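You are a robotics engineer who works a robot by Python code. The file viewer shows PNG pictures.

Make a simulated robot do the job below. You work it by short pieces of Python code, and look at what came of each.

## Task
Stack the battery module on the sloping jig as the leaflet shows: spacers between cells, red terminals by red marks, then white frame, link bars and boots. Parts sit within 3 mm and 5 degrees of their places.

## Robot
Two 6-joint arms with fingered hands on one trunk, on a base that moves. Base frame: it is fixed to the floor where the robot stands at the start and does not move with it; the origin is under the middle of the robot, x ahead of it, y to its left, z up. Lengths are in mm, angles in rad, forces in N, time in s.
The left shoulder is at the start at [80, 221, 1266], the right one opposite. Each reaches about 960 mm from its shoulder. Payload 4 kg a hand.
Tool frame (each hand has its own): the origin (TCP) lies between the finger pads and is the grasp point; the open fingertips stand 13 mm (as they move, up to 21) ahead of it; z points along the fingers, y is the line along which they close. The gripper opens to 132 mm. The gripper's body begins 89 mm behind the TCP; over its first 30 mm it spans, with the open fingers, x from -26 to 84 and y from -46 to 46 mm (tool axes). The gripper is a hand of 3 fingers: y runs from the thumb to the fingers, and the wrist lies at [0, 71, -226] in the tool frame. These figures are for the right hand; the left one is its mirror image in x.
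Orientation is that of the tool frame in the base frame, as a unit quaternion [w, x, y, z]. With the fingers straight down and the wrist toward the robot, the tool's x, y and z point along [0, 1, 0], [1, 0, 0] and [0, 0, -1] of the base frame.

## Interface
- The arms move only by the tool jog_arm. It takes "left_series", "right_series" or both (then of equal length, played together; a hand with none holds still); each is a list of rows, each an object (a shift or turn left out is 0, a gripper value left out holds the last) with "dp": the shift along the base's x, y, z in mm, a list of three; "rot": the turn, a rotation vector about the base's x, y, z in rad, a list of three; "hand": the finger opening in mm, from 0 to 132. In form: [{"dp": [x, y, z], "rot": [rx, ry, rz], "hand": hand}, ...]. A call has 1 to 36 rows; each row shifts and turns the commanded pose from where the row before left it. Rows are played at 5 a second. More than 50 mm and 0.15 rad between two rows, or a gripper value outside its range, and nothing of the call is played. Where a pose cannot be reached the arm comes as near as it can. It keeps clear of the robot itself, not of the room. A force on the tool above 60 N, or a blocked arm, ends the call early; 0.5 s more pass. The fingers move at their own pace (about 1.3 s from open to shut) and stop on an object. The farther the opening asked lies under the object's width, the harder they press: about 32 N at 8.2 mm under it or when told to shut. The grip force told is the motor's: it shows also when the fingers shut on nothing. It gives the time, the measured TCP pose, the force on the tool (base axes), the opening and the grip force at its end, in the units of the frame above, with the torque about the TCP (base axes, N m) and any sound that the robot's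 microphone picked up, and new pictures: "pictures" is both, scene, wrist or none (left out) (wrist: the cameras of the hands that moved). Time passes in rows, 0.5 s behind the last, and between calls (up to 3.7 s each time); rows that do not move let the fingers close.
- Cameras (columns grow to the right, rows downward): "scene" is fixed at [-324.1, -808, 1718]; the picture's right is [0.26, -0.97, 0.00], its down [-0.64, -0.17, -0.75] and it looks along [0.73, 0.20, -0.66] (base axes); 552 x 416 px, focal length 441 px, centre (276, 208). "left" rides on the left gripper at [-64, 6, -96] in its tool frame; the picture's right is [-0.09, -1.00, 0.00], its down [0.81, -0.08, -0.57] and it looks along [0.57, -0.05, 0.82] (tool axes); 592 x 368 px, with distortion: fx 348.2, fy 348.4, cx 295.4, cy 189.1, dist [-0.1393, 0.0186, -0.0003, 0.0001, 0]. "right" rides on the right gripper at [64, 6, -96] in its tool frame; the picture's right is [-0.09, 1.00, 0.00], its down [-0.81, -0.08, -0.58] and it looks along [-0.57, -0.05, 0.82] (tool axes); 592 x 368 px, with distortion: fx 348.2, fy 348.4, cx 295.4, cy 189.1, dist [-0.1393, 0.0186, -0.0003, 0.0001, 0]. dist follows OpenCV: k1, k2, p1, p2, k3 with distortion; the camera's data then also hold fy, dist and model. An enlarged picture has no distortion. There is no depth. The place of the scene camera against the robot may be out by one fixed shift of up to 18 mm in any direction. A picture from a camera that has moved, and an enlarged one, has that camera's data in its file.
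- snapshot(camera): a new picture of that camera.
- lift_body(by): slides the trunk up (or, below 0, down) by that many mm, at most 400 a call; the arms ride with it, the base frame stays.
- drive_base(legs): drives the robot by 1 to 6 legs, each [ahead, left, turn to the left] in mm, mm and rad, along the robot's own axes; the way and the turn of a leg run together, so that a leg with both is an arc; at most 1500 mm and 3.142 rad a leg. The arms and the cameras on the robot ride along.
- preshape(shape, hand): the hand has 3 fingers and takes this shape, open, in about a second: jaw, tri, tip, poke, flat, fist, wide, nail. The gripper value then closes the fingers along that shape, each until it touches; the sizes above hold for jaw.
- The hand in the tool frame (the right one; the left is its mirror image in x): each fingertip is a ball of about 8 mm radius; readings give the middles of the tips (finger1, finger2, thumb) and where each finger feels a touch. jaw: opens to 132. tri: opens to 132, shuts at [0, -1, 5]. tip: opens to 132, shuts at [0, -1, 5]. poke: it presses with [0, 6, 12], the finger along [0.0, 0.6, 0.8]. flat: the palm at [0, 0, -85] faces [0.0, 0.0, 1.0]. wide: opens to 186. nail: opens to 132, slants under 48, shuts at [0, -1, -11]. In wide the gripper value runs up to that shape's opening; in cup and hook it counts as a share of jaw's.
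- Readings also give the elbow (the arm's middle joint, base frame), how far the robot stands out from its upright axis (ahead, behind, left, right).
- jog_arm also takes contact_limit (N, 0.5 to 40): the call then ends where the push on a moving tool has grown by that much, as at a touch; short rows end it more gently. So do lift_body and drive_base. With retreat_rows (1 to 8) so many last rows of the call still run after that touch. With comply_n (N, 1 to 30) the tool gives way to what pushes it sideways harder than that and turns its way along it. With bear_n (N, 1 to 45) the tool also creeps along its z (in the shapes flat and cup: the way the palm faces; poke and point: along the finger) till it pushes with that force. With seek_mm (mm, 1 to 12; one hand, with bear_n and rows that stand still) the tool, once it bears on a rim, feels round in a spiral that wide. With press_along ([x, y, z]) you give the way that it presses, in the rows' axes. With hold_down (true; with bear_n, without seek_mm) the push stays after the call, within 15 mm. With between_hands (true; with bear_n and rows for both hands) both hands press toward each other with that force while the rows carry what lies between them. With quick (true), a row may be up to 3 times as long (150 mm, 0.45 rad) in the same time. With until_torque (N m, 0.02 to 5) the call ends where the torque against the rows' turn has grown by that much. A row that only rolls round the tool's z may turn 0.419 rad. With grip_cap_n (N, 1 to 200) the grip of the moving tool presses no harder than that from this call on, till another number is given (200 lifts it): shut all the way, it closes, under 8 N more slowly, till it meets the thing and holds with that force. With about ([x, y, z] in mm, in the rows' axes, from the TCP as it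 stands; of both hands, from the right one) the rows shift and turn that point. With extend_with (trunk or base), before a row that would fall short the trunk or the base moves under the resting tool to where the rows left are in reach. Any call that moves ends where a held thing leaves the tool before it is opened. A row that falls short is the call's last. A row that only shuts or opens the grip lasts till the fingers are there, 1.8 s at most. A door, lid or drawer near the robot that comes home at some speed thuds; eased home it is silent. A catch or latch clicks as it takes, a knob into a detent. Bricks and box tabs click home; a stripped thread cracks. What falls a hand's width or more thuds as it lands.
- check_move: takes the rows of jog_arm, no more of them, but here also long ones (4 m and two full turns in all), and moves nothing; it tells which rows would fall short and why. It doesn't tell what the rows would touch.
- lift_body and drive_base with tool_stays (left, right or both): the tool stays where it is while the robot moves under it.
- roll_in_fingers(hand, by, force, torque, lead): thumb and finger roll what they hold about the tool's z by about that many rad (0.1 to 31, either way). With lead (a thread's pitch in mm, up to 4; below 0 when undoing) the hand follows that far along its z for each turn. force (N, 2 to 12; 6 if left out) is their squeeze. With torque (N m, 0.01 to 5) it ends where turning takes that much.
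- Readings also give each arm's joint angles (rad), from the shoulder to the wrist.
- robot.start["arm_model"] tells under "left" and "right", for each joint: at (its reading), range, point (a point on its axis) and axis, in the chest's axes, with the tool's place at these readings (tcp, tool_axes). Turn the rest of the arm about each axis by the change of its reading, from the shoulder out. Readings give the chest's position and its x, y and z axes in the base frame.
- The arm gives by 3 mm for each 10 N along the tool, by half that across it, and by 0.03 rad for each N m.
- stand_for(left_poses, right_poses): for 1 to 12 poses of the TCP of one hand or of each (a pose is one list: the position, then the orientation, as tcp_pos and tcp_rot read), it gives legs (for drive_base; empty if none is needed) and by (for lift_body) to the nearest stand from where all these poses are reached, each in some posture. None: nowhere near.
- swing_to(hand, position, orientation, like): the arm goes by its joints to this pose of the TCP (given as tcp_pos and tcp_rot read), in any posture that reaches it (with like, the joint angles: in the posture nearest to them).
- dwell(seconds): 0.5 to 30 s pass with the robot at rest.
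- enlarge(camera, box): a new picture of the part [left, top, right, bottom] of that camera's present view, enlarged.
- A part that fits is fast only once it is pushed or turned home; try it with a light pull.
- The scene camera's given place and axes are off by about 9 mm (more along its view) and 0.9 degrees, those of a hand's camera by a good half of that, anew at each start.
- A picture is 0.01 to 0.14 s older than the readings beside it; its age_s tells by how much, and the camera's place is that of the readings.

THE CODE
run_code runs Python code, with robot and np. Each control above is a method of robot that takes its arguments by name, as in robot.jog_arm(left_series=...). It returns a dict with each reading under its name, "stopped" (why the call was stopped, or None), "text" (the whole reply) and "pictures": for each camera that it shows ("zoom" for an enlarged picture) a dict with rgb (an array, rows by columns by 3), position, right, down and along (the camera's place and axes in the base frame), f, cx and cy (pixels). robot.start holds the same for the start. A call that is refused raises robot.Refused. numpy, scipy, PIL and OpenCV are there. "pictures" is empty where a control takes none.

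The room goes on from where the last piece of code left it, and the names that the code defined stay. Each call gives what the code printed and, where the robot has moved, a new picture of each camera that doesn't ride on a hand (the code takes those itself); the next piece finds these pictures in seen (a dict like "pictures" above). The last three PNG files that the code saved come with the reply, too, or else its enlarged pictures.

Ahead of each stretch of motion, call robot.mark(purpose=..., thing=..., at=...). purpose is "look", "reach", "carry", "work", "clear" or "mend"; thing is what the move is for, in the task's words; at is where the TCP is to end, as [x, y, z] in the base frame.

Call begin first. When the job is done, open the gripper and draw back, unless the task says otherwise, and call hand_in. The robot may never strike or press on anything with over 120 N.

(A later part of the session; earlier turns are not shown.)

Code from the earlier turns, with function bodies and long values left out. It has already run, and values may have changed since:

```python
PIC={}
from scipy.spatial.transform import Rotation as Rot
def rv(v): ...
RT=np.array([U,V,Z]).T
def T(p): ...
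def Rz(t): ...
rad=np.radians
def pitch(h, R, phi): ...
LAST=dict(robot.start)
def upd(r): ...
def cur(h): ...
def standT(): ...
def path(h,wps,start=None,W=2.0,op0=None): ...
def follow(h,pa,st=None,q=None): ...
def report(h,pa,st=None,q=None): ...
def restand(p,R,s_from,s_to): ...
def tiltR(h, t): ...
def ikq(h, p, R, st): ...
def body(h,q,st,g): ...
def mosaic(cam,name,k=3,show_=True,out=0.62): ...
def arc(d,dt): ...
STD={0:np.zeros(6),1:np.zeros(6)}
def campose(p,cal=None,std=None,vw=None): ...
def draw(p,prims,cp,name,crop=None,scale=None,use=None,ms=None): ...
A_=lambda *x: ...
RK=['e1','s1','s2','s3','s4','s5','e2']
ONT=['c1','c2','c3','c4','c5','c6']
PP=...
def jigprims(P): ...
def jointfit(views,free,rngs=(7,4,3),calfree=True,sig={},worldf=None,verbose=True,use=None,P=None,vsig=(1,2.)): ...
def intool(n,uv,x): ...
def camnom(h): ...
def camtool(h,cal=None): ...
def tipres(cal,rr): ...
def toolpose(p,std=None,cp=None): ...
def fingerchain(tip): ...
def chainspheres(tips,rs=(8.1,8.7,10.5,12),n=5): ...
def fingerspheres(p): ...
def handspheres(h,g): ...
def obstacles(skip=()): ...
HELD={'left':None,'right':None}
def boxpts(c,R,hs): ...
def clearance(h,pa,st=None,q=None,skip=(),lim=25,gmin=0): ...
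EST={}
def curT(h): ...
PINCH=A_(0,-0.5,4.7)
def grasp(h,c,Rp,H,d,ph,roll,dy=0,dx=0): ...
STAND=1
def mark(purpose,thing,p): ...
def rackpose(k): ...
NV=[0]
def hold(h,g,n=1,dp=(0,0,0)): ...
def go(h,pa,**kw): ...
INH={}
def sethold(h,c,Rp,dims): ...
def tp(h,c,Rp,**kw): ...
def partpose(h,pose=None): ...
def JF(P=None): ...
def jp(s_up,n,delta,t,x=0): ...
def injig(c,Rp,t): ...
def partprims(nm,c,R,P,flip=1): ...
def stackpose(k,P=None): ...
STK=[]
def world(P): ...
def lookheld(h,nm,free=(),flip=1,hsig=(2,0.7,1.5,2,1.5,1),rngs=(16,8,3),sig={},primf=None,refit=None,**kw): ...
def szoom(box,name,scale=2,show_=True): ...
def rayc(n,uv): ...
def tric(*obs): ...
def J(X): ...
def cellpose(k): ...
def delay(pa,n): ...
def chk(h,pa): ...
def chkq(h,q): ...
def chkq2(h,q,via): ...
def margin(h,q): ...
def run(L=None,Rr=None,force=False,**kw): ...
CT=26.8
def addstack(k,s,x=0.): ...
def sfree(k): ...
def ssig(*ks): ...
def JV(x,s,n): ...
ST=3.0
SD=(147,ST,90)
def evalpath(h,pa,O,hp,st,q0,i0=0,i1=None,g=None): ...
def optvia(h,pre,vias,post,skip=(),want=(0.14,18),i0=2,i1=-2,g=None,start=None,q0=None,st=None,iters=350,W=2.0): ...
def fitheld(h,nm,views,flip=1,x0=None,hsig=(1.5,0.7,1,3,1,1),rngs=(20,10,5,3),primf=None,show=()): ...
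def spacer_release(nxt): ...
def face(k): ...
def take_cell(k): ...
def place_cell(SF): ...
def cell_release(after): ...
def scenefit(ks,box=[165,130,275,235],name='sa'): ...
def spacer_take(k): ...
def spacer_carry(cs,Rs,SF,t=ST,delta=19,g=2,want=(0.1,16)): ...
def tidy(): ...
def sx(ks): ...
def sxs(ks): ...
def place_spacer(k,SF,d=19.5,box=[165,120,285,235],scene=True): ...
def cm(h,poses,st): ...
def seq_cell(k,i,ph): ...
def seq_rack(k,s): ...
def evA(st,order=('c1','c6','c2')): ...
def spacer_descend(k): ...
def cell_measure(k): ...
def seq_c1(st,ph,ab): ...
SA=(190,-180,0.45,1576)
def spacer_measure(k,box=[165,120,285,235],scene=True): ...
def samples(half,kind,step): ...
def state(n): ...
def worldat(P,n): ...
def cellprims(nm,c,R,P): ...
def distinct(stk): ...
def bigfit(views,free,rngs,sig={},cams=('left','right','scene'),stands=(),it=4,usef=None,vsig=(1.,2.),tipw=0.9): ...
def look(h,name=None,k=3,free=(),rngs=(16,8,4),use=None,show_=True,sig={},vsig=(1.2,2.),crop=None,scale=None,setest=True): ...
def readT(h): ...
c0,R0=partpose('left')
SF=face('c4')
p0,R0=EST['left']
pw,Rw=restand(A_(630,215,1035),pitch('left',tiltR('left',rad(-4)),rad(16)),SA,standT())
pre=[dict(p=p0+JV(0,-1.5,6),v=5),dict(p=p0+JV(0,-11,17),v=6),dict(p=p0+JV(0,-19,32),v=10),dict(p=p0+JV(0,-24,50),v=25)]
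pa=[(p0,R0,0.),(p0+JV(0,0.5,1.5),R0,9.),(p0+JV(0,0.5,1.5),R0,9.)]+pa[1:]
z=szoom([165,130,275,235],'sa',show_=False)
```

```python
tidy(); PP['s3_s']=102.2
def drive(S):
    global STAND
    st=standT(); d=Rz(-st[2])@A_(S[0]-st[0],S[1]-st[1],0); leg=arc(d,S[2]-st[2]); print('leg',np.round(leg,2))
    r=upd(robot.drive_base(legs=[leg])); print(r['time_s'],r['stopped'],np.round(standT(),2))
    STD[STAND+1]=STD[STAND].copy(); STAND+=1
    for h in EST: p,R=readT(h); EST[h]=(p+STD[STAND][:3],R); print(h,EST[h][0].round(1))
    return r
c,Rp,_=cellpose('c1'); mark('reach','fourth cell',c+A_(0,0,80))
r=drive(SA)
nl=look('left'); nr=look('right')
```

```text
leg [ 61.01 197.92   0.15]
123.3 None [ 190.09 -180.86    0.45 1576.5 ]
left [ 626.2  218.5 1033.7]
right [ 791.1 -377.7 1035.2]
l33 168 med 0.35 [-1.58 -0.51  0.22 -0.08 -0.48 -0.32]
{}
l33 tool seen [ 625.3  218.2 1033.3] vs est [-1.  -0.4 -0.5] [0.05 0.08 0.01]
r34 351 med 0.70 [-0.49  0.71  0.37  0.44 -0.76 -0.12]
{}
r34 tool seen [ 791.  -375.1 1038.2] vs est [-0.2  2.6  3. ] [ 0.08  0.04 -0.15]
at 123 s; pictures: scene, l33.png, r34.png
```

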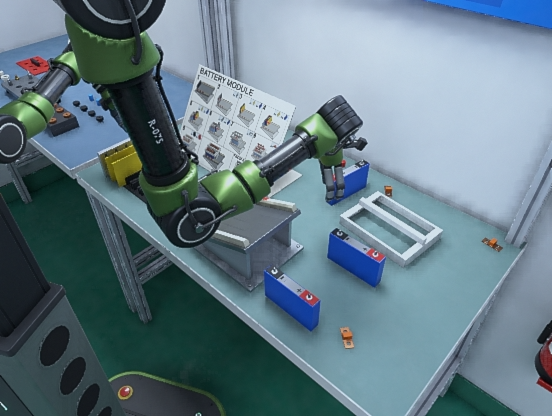

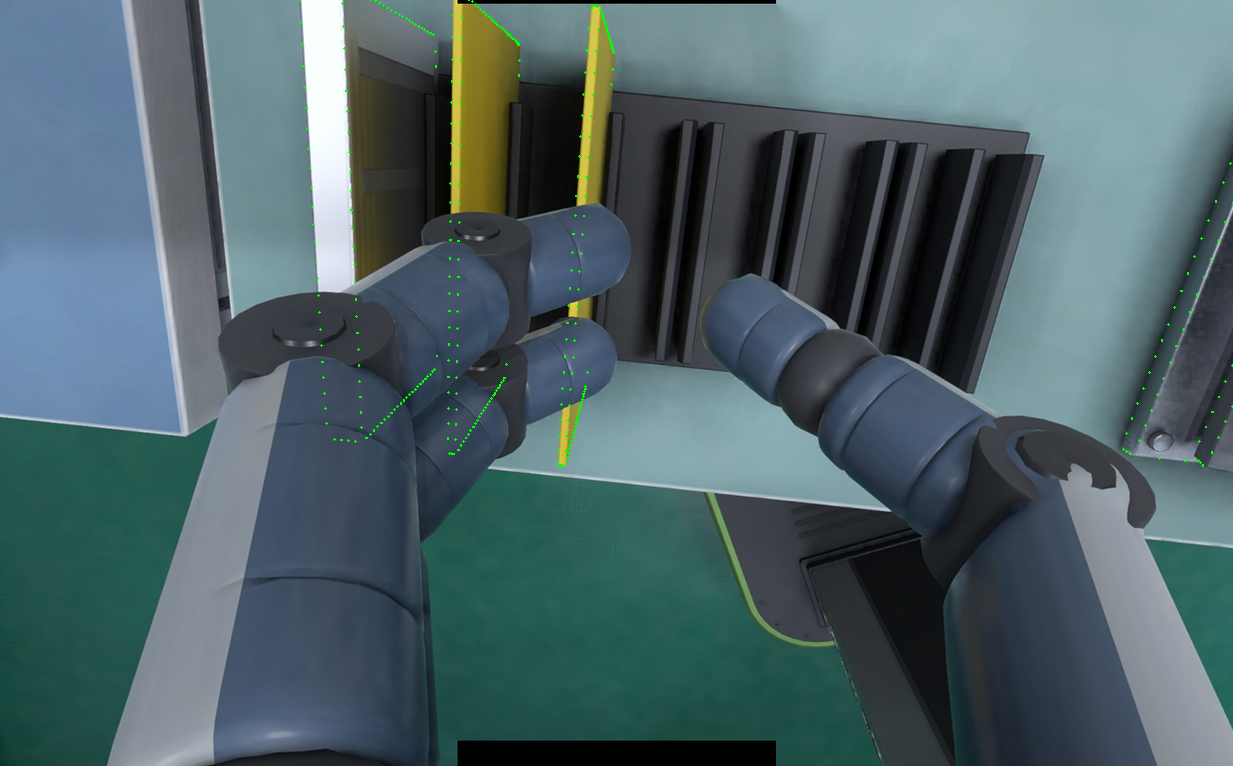

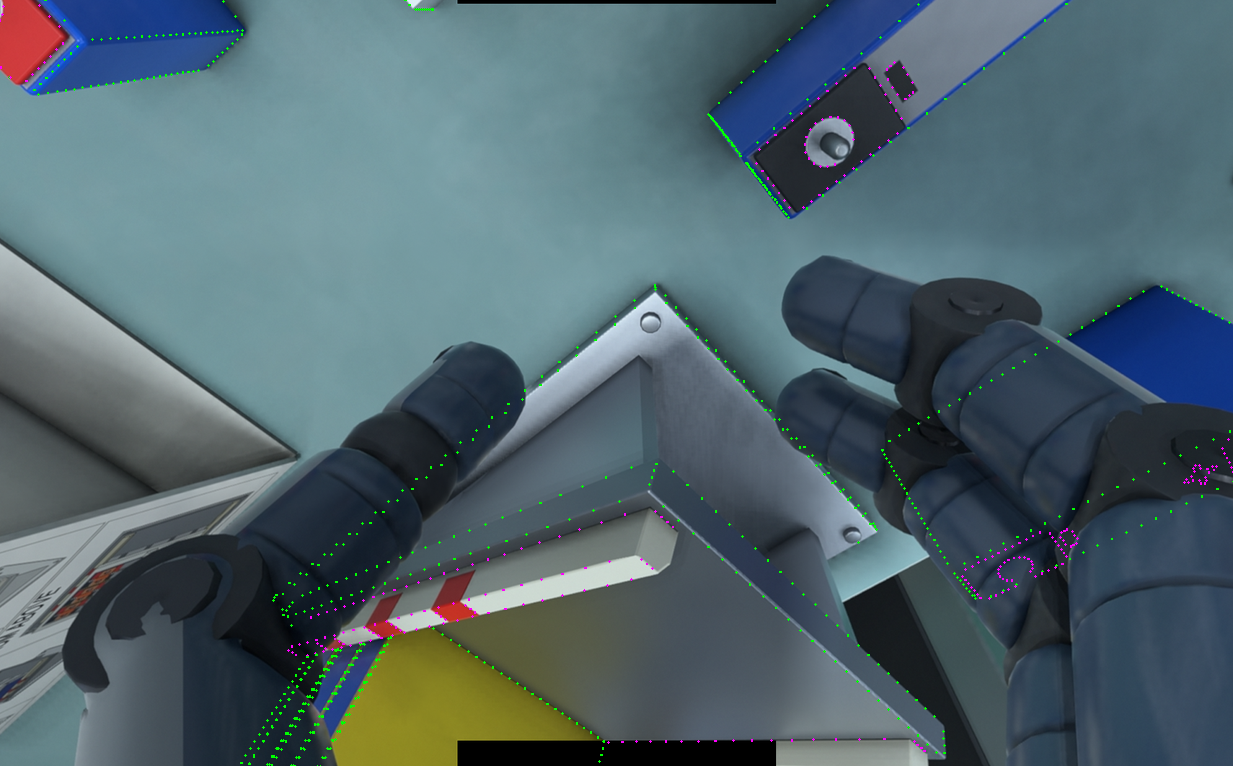

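```python
c,Rp,fl=cellpose('c1'); PH=-5; G,RG=grasp('right',c,Rp,90,13,PH,0,dy=0.5)
paR=optvia('right',[],[dict(p=A_(680,-470,1015),R=Rz(rad(15))@RG)],[dict(p=G+A_(4,0,68),R=RG,v=35),dict(p=G+A_(0,0,50),v=20)],i0=0,i1=-2,want=(0.12,25),iters=200)
cs,Rs=rackpose('s4'); GL,RGL=grasp('left',cs,Rs,90,9,8,1.5,dy=-2)
paL=path('left',[dict(p=GL+A_(0,-3,45),R=pitch('left',RGL,rad(2)),v=20),dict(p=GL+A_(0,0,26),R=RGL,v=10)])
report('right',paR); clearance('right',paR); report('left',paL)
r=run(L=paL,Rr=paR)
nr=look('right',free=['c1_a','c1_b','c1_yaw'],sig={'c1_a':0.7,'c1_b':0.7,'c1_yaw':0.5})
```

```text
opt (np.float64(0.12007866659720628), np.float64(42.65407095341036)) [[-18.  25.  -6.   2.  -1.  -0.]]
right rows 11 unreach 0 min margin 0.12 at 9 [ 1.12 -0.48  2.13  0.53 -1.16  2.4 ] min q4 1.83 max dq 0.09 elbow z 1200 end [ 1.15 -0.52  2.1   0.53 -1.11  2.37]
  hand clear {}
left rows 7 unreach 0 min margin 0.17 at 0 [ 0.05  0.21  1.57  0.69 -1.84  1.13] min q4 1.22 max dq 0.09 elbow z 1218 end [ 0.09  0.32  1.22  0.64 -1.78  1.04]
t 126.9 stopped None
  left at [619.4 242.5 960.9] err [0.2 0.9 0.1] [-0.   -0.21 -0.15] F [-0.2 -0.3  0.2] M [-0.01 -0.03 -0.02] open 14.3 grip 0.1 q [ 0.08  0.31  1.24  0.65 -1.78  1.04]
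  right at [ 573.4 -449.7  971.3] err [ 0.9  0.3 -3.3] [-0.26  0.12  0.09] F [0.8 0.1 0.2] M [ 0.02  0.01 -0.01] open 46.2 grip 0.1 q [ 1.17 -0.52  2.1   0.54 -1.11  2.35]
r35 279 med 0.74 [-0.48 -0.05 -2.   -4.06 -2.19  1.43]
{'c1_a': 572.38, 'c1_b': -449.4, 'c1_yaw': -91.09}
r35 tool seen [ 572.5 -447.9  974.1] vs est [-0.6  2.   1.5] [ 0.12  0.02 -0.06]
at 127 s; pictures: scene, r35.png
```

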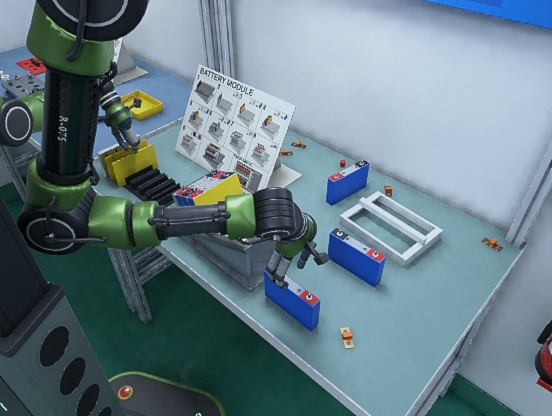

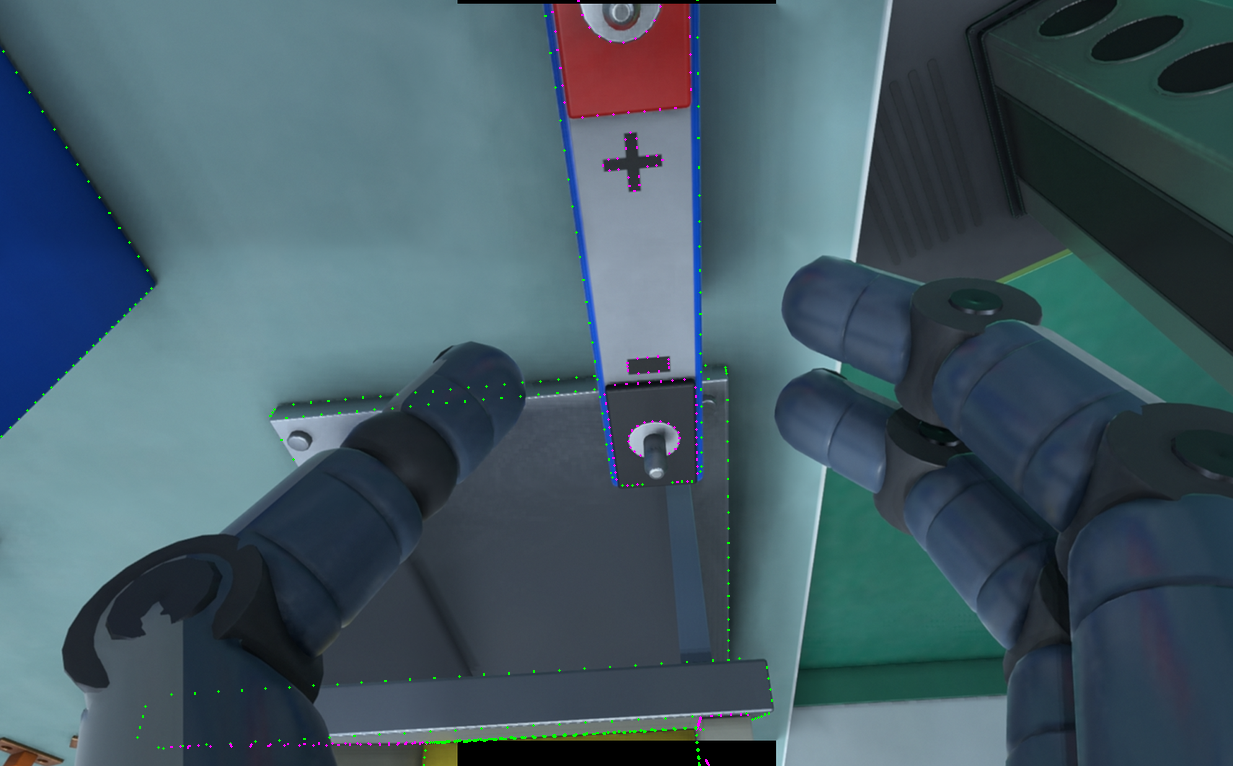

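```python
c,Rp,fl=cellpose('c1'); G,RG=grasp('right',c,Rp,90,13,PH,0,dy=0.5)
def descend_grip(G,RG):
    pa=path('right',[dict(p=G+A_(0,0,12),R=RG,v=22,g=42),dict(p=G,v=10)],W=1.5); return pa+[(G,RG,42.),(G,RG,42.),(G,RG,0.),(G,RG,0.)]
paL=spacer_descend('s4')
r=run(L=paL,Rr=descend_grip(G,RG))
c,Rp,fl=take_cell('c1'); SF=face('s3'); ch,Rh=jp(SF+CT+9,24,17.5,CT)
pa=optvia('right',[tp('right',c+A_(2,-2,32),Rp,v=22)],[tp('right',A_(640,-470,960),Rz(rad(12))@Rp),tp('right',A_(670,-390,1018),Rz(rad(55))@Rp)],[tp('right',ch+JV(0,55,20),Rh,v=40),tp('right',ch,Rh,v=22)],g=25,i0=3,i1=-4,want=(0.12,20),iters=400)
report('right',pa); clearance('right',pa,gmin=25); print(chk('right',pa))
```

```text
l36 96 med 0.41 [ 0.06  1.05 -0.62 -0.92  0.26 -1.43]
{'s4_b': 242.94, 's4_a': 619.82}
l36 tool seen [619.7 242.3 961.8] vs est [0.4 0.2 0.9] [-0.06 -0.26 -0.15]
t 129.9 stopped None
  left at [619.2 241.3 932.9] err [ 0.  -0.  -1.9] [0.24 0.09 0.35] F [-0.3 -0.1  0.5] M [ 0.03 -0.01  0.  ] open 14.3 grip 0.0 q [ 0.08  0.32  1.15  0.64 -1.71  1.01]
  right at [ 571.8 -451.7  921.6] err [-0.6 -1.9 -3. ] [-0.26  0.12  0.32] F [-0.2  0.7 -0.2] M [0.   0.1  0.02] open 22.7 grip 31.7 q [ 1.18 -0.49  1.94  0.58 -1.    2.26]
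  > left_mean force: [0.14, -0.04, 0.04]
  > right_mean force: [-0.12, -0.07, -0.04]
  > right_touch: [[11.5, 13.1, 4.8], [-11.6, 13.0, 5.3], [-0.5, -13.7, 2.8]]
opt (np.float64(0.12413092643540041), np.float64(20.176310735294585)) [[-20.  23.  -0.  -0.   3.   2.]
 [-28.  19.  20.  -2.   2.   1.]]
right rows 19 unreach 0 min margin 0.13 at 7 [ 0.94 -0.28  2.24  0.57 -1.61  2.31] min q4 1.93 max dq 0.15 elbow z 1200 end [ 0.08 -0.12  1.97  0.62 -1.64  2.09]
  hand clear {'s3': (22.4, 19.0, 30)}
  part clear {'deck': (20.2, 7.0), 'railn': (8.1, 19.0), 'railbn': (24.0, 19.0), 'railf': (8.1, 19.0), 'railbf': (24.0, 19.0), 'c4': (13.5, 19.0), 's3': (10.1, 19.0), 'table': (0.0, 0.0)}
every row is in reach
at 130 s; pictures: scene, 685_zoom.png, 686_zoom.png, 687_zoom.png
```

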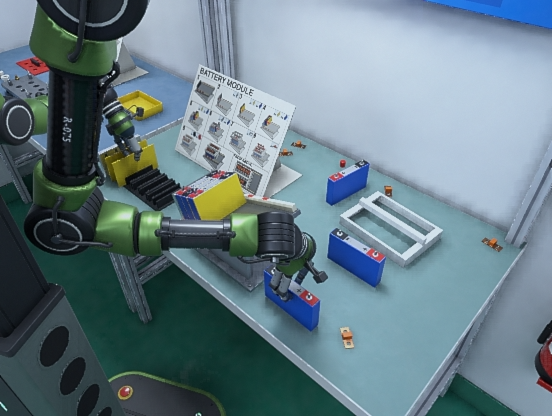

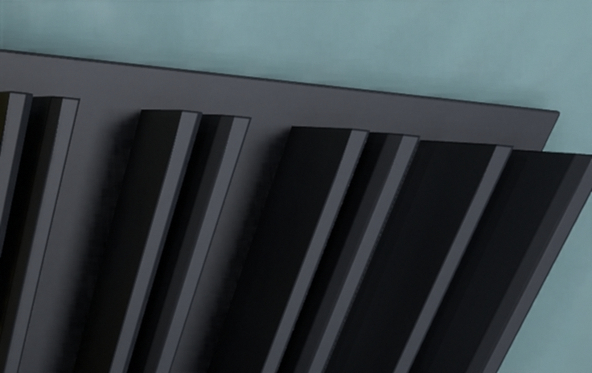

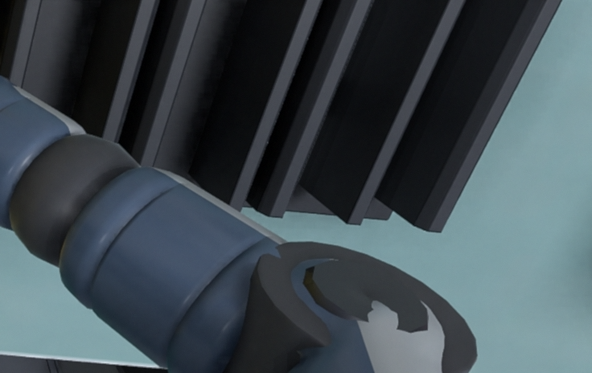

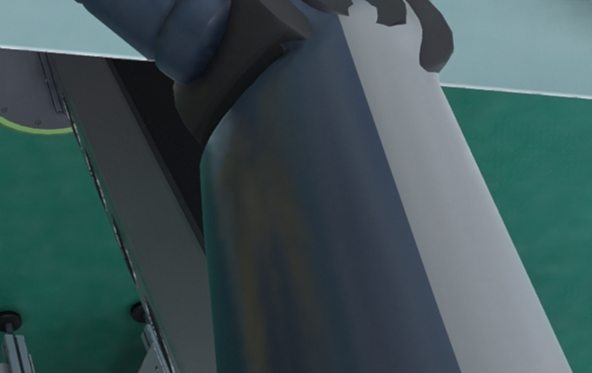

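```python
mark('carry','fourth cell',tp('right',*jp(SF+CT,0,17.5,CT))['p'])
r=go('right',pa)
n=cell_measure('c1')
```

```text
t 134.3 stopped None
  right at [ 642.6 -166.4 1026.9] err [-0.  -1.7 -1.2] [-0.09 -0.3   0.19] F [-0.1  0.8 -8.6] M [0.03 0.01 0.  ] open 22.5 grip 31.7 q [ 0.08 -0.14  1.99  0.62 -1.64  2.08]
  > right_touch: [[12.1, 11.7, 5.1], [-11.8, 12.6, 4.8], [0.8, -15.4, 3.2]]
r37 144 med 0.34 [ 1.22  0.84 -0.99 -2.58 -1.37  0.14]
{}
r37 tool seen [ 642.2 -165.5 1029.4] vs est [-0.3  0.2  2. ] [-0.02  0.    0.16]
fit [(163, 0.65)] [ 0.86  1.3  -1.44  0.53 -0.12 -0.83]
x 0.65 s_up 139.56 n 23.63 rot [18.01 -0.12 -0.04]
at 134 s; pictures: scene, r37.png
```

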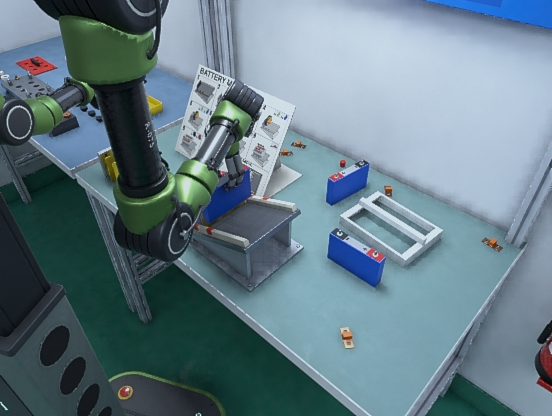

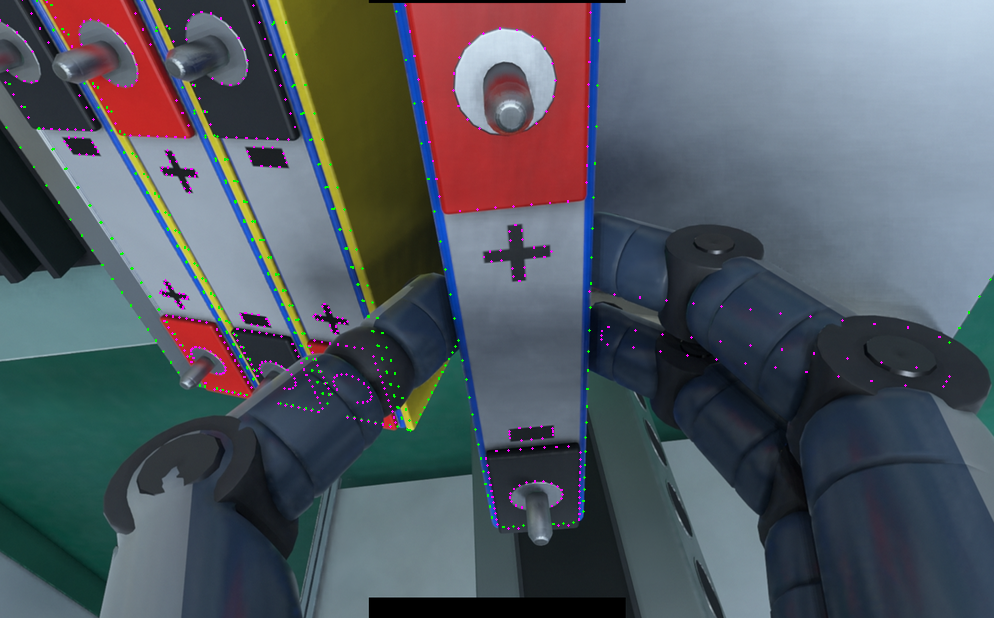

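```python
r=place_cell(face('s3'))
n=look('right',rngs=(10,5,3),show_=False); fitheld('right','c1',[n],flip=fl,hsig=(1,1,1,0.7,1,1),rngs=(10,8,4),show=[n])
c,Rp,_=cellpose('c6')
for ph in(15,20,25,30):
    G,RG=grasp('right',c,Rp,90,13,ph,0); P,RP=grasp('right',*jp(161,0,17.5,CT),90,13,ph,0); print(ph,ikq('right',G,RG,standT()),ikq('right',P,RP,standT()),ikq('right',P+A_(0,0,60),RP,standT()))
```

```text
t 136.2 stopped None
  right at [ 643.4 -164.8 1002.1] err [1.6 1.2 1.4] [-0.31 -0.26 -0.06] F [ 0.4  0.5 -2. ] M [-0.1   0.03 -0.01] open 22.5 grip 32.3 q [ 0.07 -0.14  1.92  0.6  -1.58  2.05]
  > right_touch: [[12.3, 12.1, 5.3], [-11.5, 11.9, 5.1], [0.6, -14.4, 2.8]]
x 0.99 s_up 130.11 n -2.44 rot [17.5  0.  -0. ]
r38 110 med 0.39 [ 0.09  0.22 -0.44 -2.93 -1.16 -0.43]
{}
r38 tool seen [ 641.6 -165.2 1003.6] vs est [-1.1  0.1  2.1] [-0.2  -0.13 -0.08]
fit [(166, 0.83)] [-0.02  0.12  0.26 -0.21  0.13  0.1 ]
x -0.17 s_up 131.29 n -0.24 rot [17.09  0.01  0.02]
15 None [ 0.07 -0.37  2.12  0.52 -1.31  1.83] [ 0.07 -0.34  2.27  0.5  -1.47  1.92]
20 [ 0.47  0.66  0.51  0.85 -0.92  1.13] [ 0.04 -0.42  2.13  0.5  -1.2   1.79] [ 0.04 -0.4   2.3   0.47 -1.36  1.87]
25 [ 0.46  0.57  0.65  0.86 -0.89  1.11] [ 0.01 -0.47  2.14  0.47 -1.08  1.75] [ 0.01 -0.45  2.31  0.44 -1.24  1.83]
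30 [ 0.46  0.5   0.74  0.89 -0.84  1.05] [-0.03 -0.51  2.14  0.45 -0.96  1.71] [-0.03 -0.51  2.31  0.41 -1.12  1.8 ]
at 136 s; pictures: scene, r38.png
```

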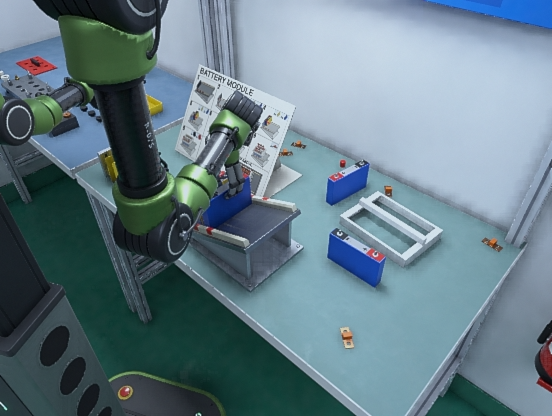

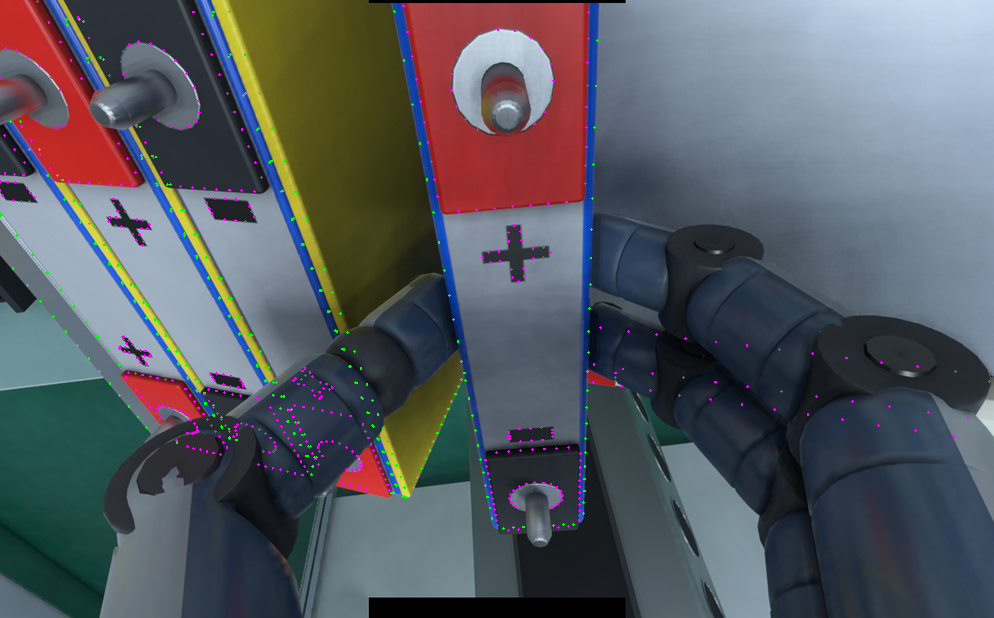

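```python
c,Rp,fl=cellpose('c6'); PH=25; G,RG=grasp('right',c,Rp,90,13,PH,0,dy=0.5)
p0,R0=EST['right']; EST['right']=(p0+JV(0,-0.7,0),R0)
paR=cell_release([dict(p=A_(720,-200,1075),g=46,R=pitch('right',R0,rad(10))),dict(p=G+A_(-35,0,85),R=RG),dict(p=G+A_(0,0,50),v=28)]); paR=[(p0,R0,0.)]+paR
report('right',paR); clearance('right',paR)
mark('clear','fourth cell',paR[-1][0])
r=go('right',paR); addstack('c1',face('s3')+CT/2)
scenefit(['c1'])
nr=look('right',free=['c6_a','c6_b','c6_yaw'],sig={'c6_a':0.7,'c6_b':0.7,'c6_yaw':0.5})
```

```text
right rows 22 unreach 0 min margin 0.31 at 12 [ 0.13 -0.05  2.01  0.59 -1.7   2.04] min q4 0.95 max dq 0.17 elbow z 1200 end [ 0.46  0.49  0.95  0.75 -1.04  1.29]
  hand clear {'c4': (4.8, 6.5, 30), 'c4_gm': (23.5, 7.5, 30), 's3': (2.2, 6.5, 30)}
t 141.6 stopped None
  right at [1004.7 -290.7  968.1] err [ 1.6 -0.4 -6.1] [-0.09 -0.16  0.2 ] F [0.2 0.2 0. ] M [-0.   -0.01  0.  ] open 45.5 grip 0.2 q [ 0.46  0.48  0.94  0.76 -1.04  1.28]
sa 220 med 0.61 
{'c1_x': 0.28, 'c1_s': 116.79, 'c1_n': 0.11, 'c1_rx': -0.16, 'c1_ry': -0.0, 'c1_rz': 0.0}
r39 275 med 0.62 [-0.06  0.43 -0.38 -1.28  0.07 -1.25]
{'c6_a': 1004.72, 'c6_b': -290.76, 'c6_yaw': 171.11}
r39 tool seen [1003.9 -290.1  969.6] vs est [-0.8  0.6  1.5] [ 0.02  0.21 -0.01]
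at 142 s; pictures: scene, sa.png, r39.png
```

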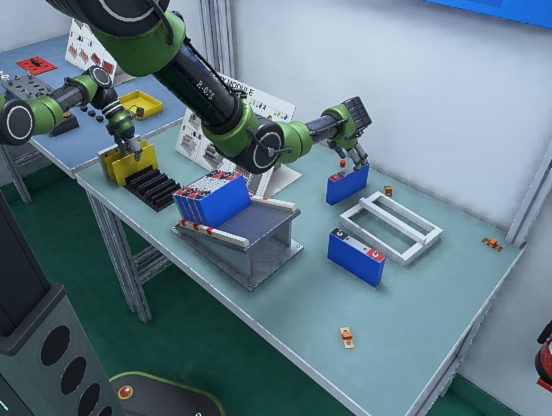

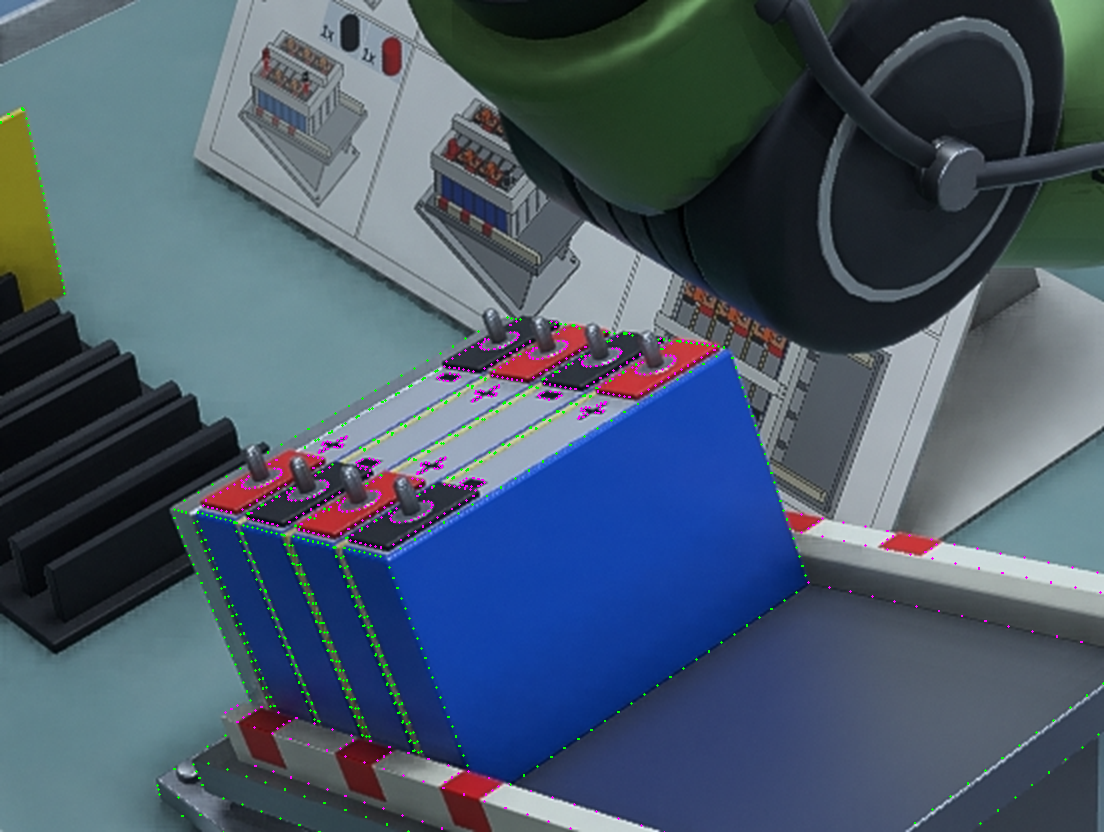

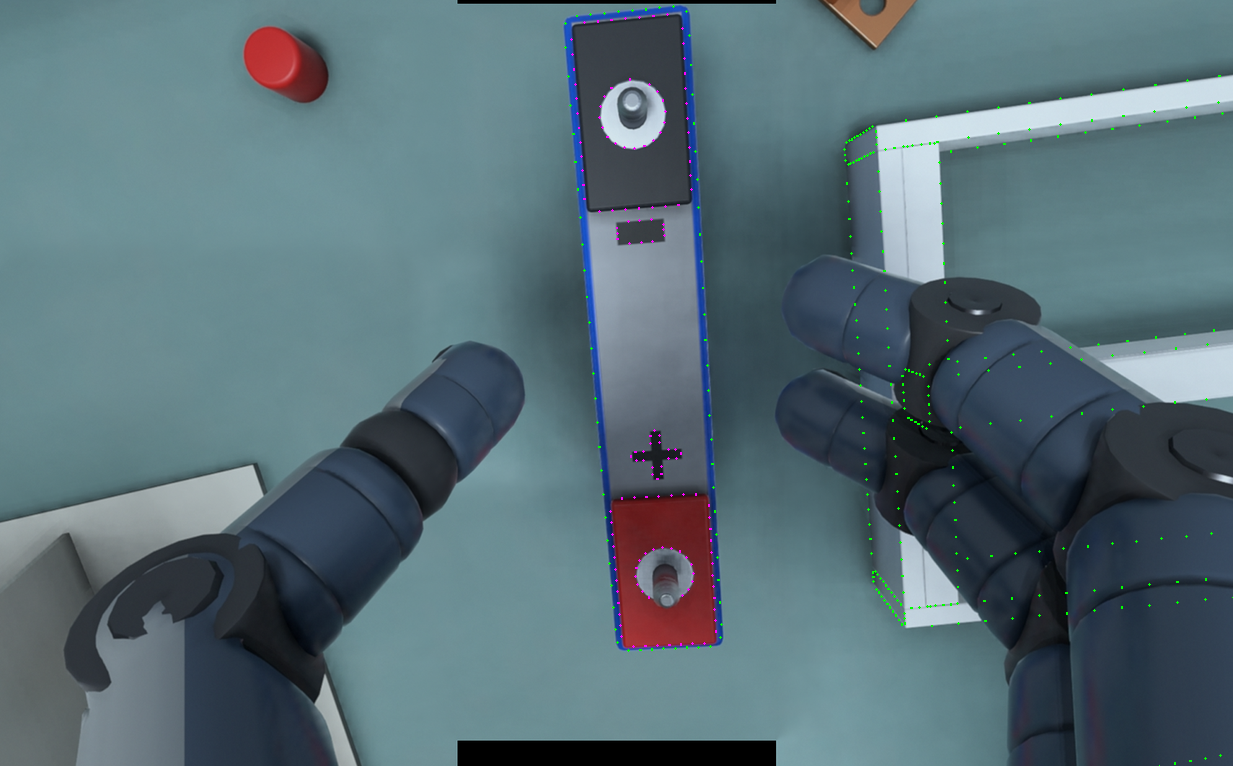

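```python
tidy(); PP['c1_s']=117.15
def spacer_take(k):
    n=look('left',rngs=(10,5,3),scale=0.35); cs,Rs=rackpose(k); t,R=EST['left']; v=(t+R@PINCH-cs)@Rs; print('pinch in part',v.round(1))
    r=go('left',hold('left',0,2,(0,float(np.clip(-v[1],-1,3)),0)))
    sethold('left',cs,Rs,SD); RK.remove(k); return cs,Rs
mark('reach','fourth spacer',EST['left'][0])
cs,Rs=spacer_take('s4'); SF=face('c1')
paL=spacer_carry(cs,Rs,SF,delta=22)
report('left',paL); clearance('left',paL,gmin=2)
c,Rp,fl=cellpose('c6'); G,RG=grasp('right',c,Rp,90,13,PH,0,dy=0.5)
paR=descend_grip(G,RG)
def armgap(paL,paR):
    n=max(len(paL),len(paR)); ex=lambda p:p+[p[-1]]*(n-len(p)); st=standT(); m=999
    for a,b,qa,qb in zip(ex(paL),ex(paR),follow('left',ex(paL)),follow('right',ex(paR))):
        ca,ra=body('left',qa,st,a[2]); cb,rb=body('right',qb,st,b[2])
        for h,w in(('left',a),('right',b)):
            if HELD[h]:
                P=boxpts(*HELD[h])[::3]@w[1].T+w[0]
                if h=='left': ca=np.vstack([ca,P]); ra=np.r_[ra,np.zeros(len(P))]
                else: cb=np.vstack([cb,P]); rb=np.r_[rb,np.zeros(len(P))]
        m=min(m,(np.linalg.norm(ca[:,None]-cb[None],axis=2)-ra[:,None]-rb[None]).min())
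    return round(m)
print('arm gap',armgap(paL,paR))
```

```text
l40 90 med 0.41 [-0.17  0.18 -1.2   0.08  0.11 -1.83]
{}
l40 tool seen [619.  239.9 934. ] vs est [-0.2 -1.3  0.4] [0.4  0.09 0.39]
pinch in part [-0.2 -3.1 80.2]
t 142.7 stopped None
  left at [618.9 243.6 932.4] err [-0.1  0.7 -1.6] [-0.01 -0.09 -0.03] F [ 0.5 -0.2  0.8] M [0.01 0.02 0.02] open 0.0 grip 32.0 q [ 0.08  0.33  1.14  0.63 -1.71  1.  ]
  > left_touch: [[-12.5, 2.9, 4.7], [11.7, 1.9, 4.9], [0.4, -1.3, 3.4]]
opt (np.float64(0.15805502118572545), np.float64(17.132104720491192)) [[ -8.  -9. -17. -10.  16.  -6.]
 [ -4.  22.   2.   6.   8.   1.]]
left rows 20 unreach 0 min margin 0.16 at 5 [ 0.01  0.26  1.44  0.67 -1.85  1.21] min q4 1.13 max dq 0.10 elbow z 1217 end [-0.84  0.27  1.51  0.55 -1.42  1.93]
  hand clear {'s5': (0.8, 0.0, 5), 'c1': (22.7, 20.0, 2)}
  part clear {'deck': (23.0, 20.0), 'railn': (7.3, 20.0), 'railbn': (23.0, 20.0), 'railf': (7.3, 20.0), 'railbf': (23.0, 20.0), 'rackbase': (-11.4, 1.0), 'c1': (9.6, 20.0), 'c1_tr': (18.4, 15.5), 'c1_sr': (17.3, 14.5), 'c1_tk': (18.7, 15.5), 'c1_sk': (17.1, 14.5), 'table': (6.2, 0.0)}
arm gap 53
at 143 s; pictures: scene, l40.png
```

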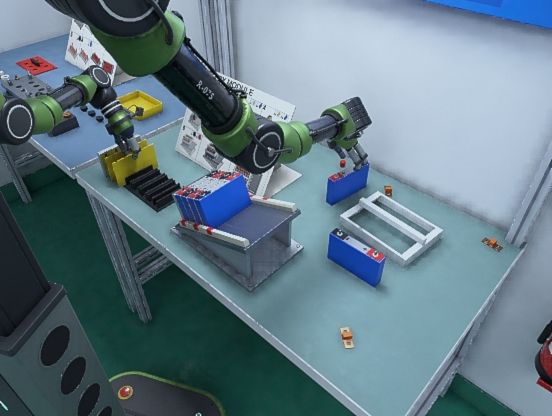

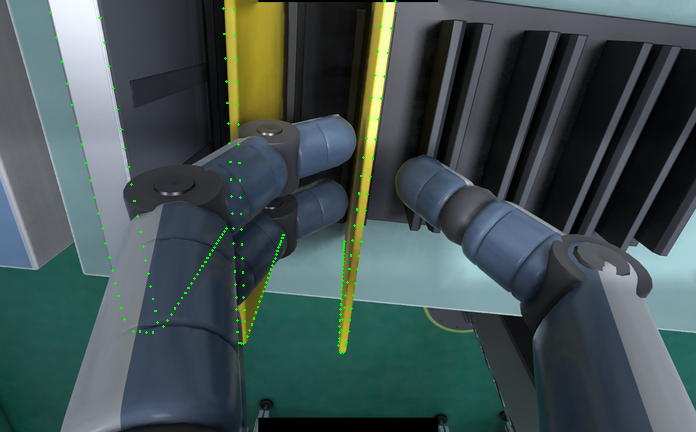

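```python
mark('carry','fourth spacer',tp('left',*jp(SF+ST,0,19,ST))['p'])
r=run(L=paL,Rr=paR)
n=spacer_measure('s4')
```

```text
t 147.9 stopped None
  left at [ 642.4 -187.6 1033.6] err [ 2.1 -2.4  0.3] [-0.53  0.13  0.05] F [-0.2 -0.3 -0.1] M [0.01 0.02 0.  ] open 0.0 grip 31.7 q [-0.84  0.27  1.52  0.56 -1.41  1.93]
  right at [1003.  -291.7  922.4] err [ 0.2 -1.2 -1.8] [ 0.29 -0.15 -0.27] F [ 1.2  0.5 -4.4] M [-0.07 -0.02  0.  ] open 23.5 grip 32.0 q [ 0.46  0.54  0.71  0.85 -0.91  1.13]
  > left_touch: [[-11.2, 1.8, 3.8], [11.5, 1.8, 3.4], [0.4, -0.9, 2.7]]
  > right_touch: [[11.8, 13.0, 4.2], [-12.2, 12.5, 5.3], [-0.2, -14.0, 3.5]]
l41 138 med 0.37 [-0.99  0.28  0.5  -2.44 -0.64 -1.11]
{}
l41 tool seen [ 641.4 -186.5 1032.8] vs est [-0.1  0.2 -0.7] [-0.42  0.32  0.1 ]
fit [(82, 0.3), (139, 0.17)] [-0.51  0.62  0.53 -4.16 -0.32 -0.54]
x 0.60 s_up 149.44 n 20.71 rot [17.41  0.08 -0.43]
at 148 s; pictures: scene, l41.png, sa.png
```

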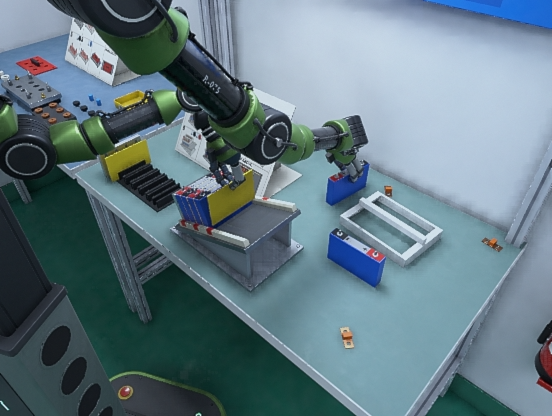

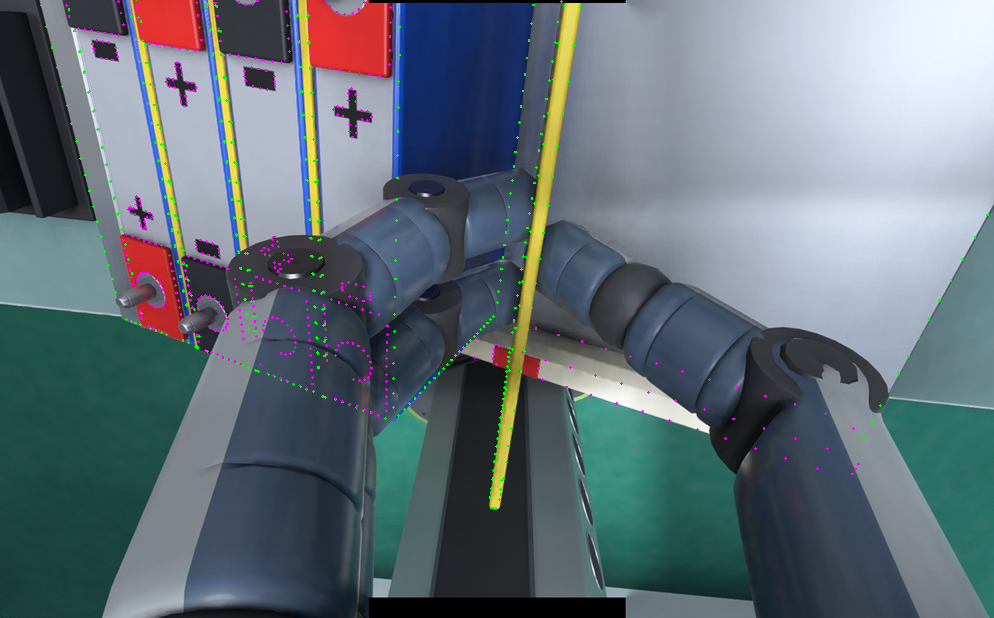

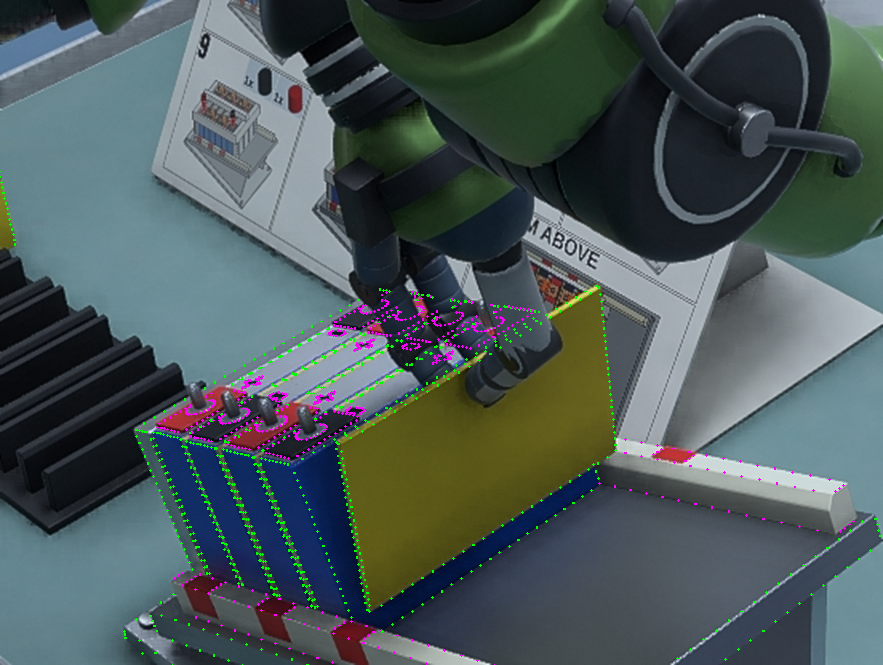

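```python
pa=path('left',[tp('left',*jp(SF+ST,0,21,ST),v=6)],W=0.8); clearance('left',pa,gmin=0,lim=10)
place_spacer('s4',SF,d=21)
```

```text
hand clear {'c1': (3.0, 5.0, 5)}
  part clear {'deck': (0.0, 5.0), 'railn': (4.9, 5.0), 'railbn': (0.9, 5.0), 'railf': (4.4, 1.0), 'railbf': (0.9, 5.0), 'c1': (0.5, 5.0)}
t 149.9 stopped None
  left at [ 641.9 -183.8 1007.8] err [1.2 1.  1.7] [ 0.13 -0.3  -0.53] F [0.3 0.4 1.5] M [-0.   -0.01  0.05] open 0.0 grip 31.7 q [-0.86  0.28  1.44  0.49 -1.37  1.92]
  > left_touch: [[-12.0, 2.1, 3.5], [10.3, 1.4, 4.6], [-0.6, -0.7, 2.6]]
  > right_touch: [[10.3, 13.5, 4.6], [-12.0, 13.1, 4.3], [-0.3, -13.6, 2.9]]
l42 126 med 0.41 [-1.1  -0.83 -0.05 -2.7  -2.1   0.48]
{}
l42 tool seen [ 640.2 -183.2 1007.8] vs est [-1.2  1.   0.6] [ 0.2  -0.02 -0.43]
fit [(81, 0.54), (124, 0.38)] [ 0.24  0.1   0.18 -0.49 -0.16  0.41]
x 0.01 s_up 132.86 n 0.16 rot [20.71 -0.18 -0.06]
at 150 s; pictures: scene, l42.png, sa.png
```

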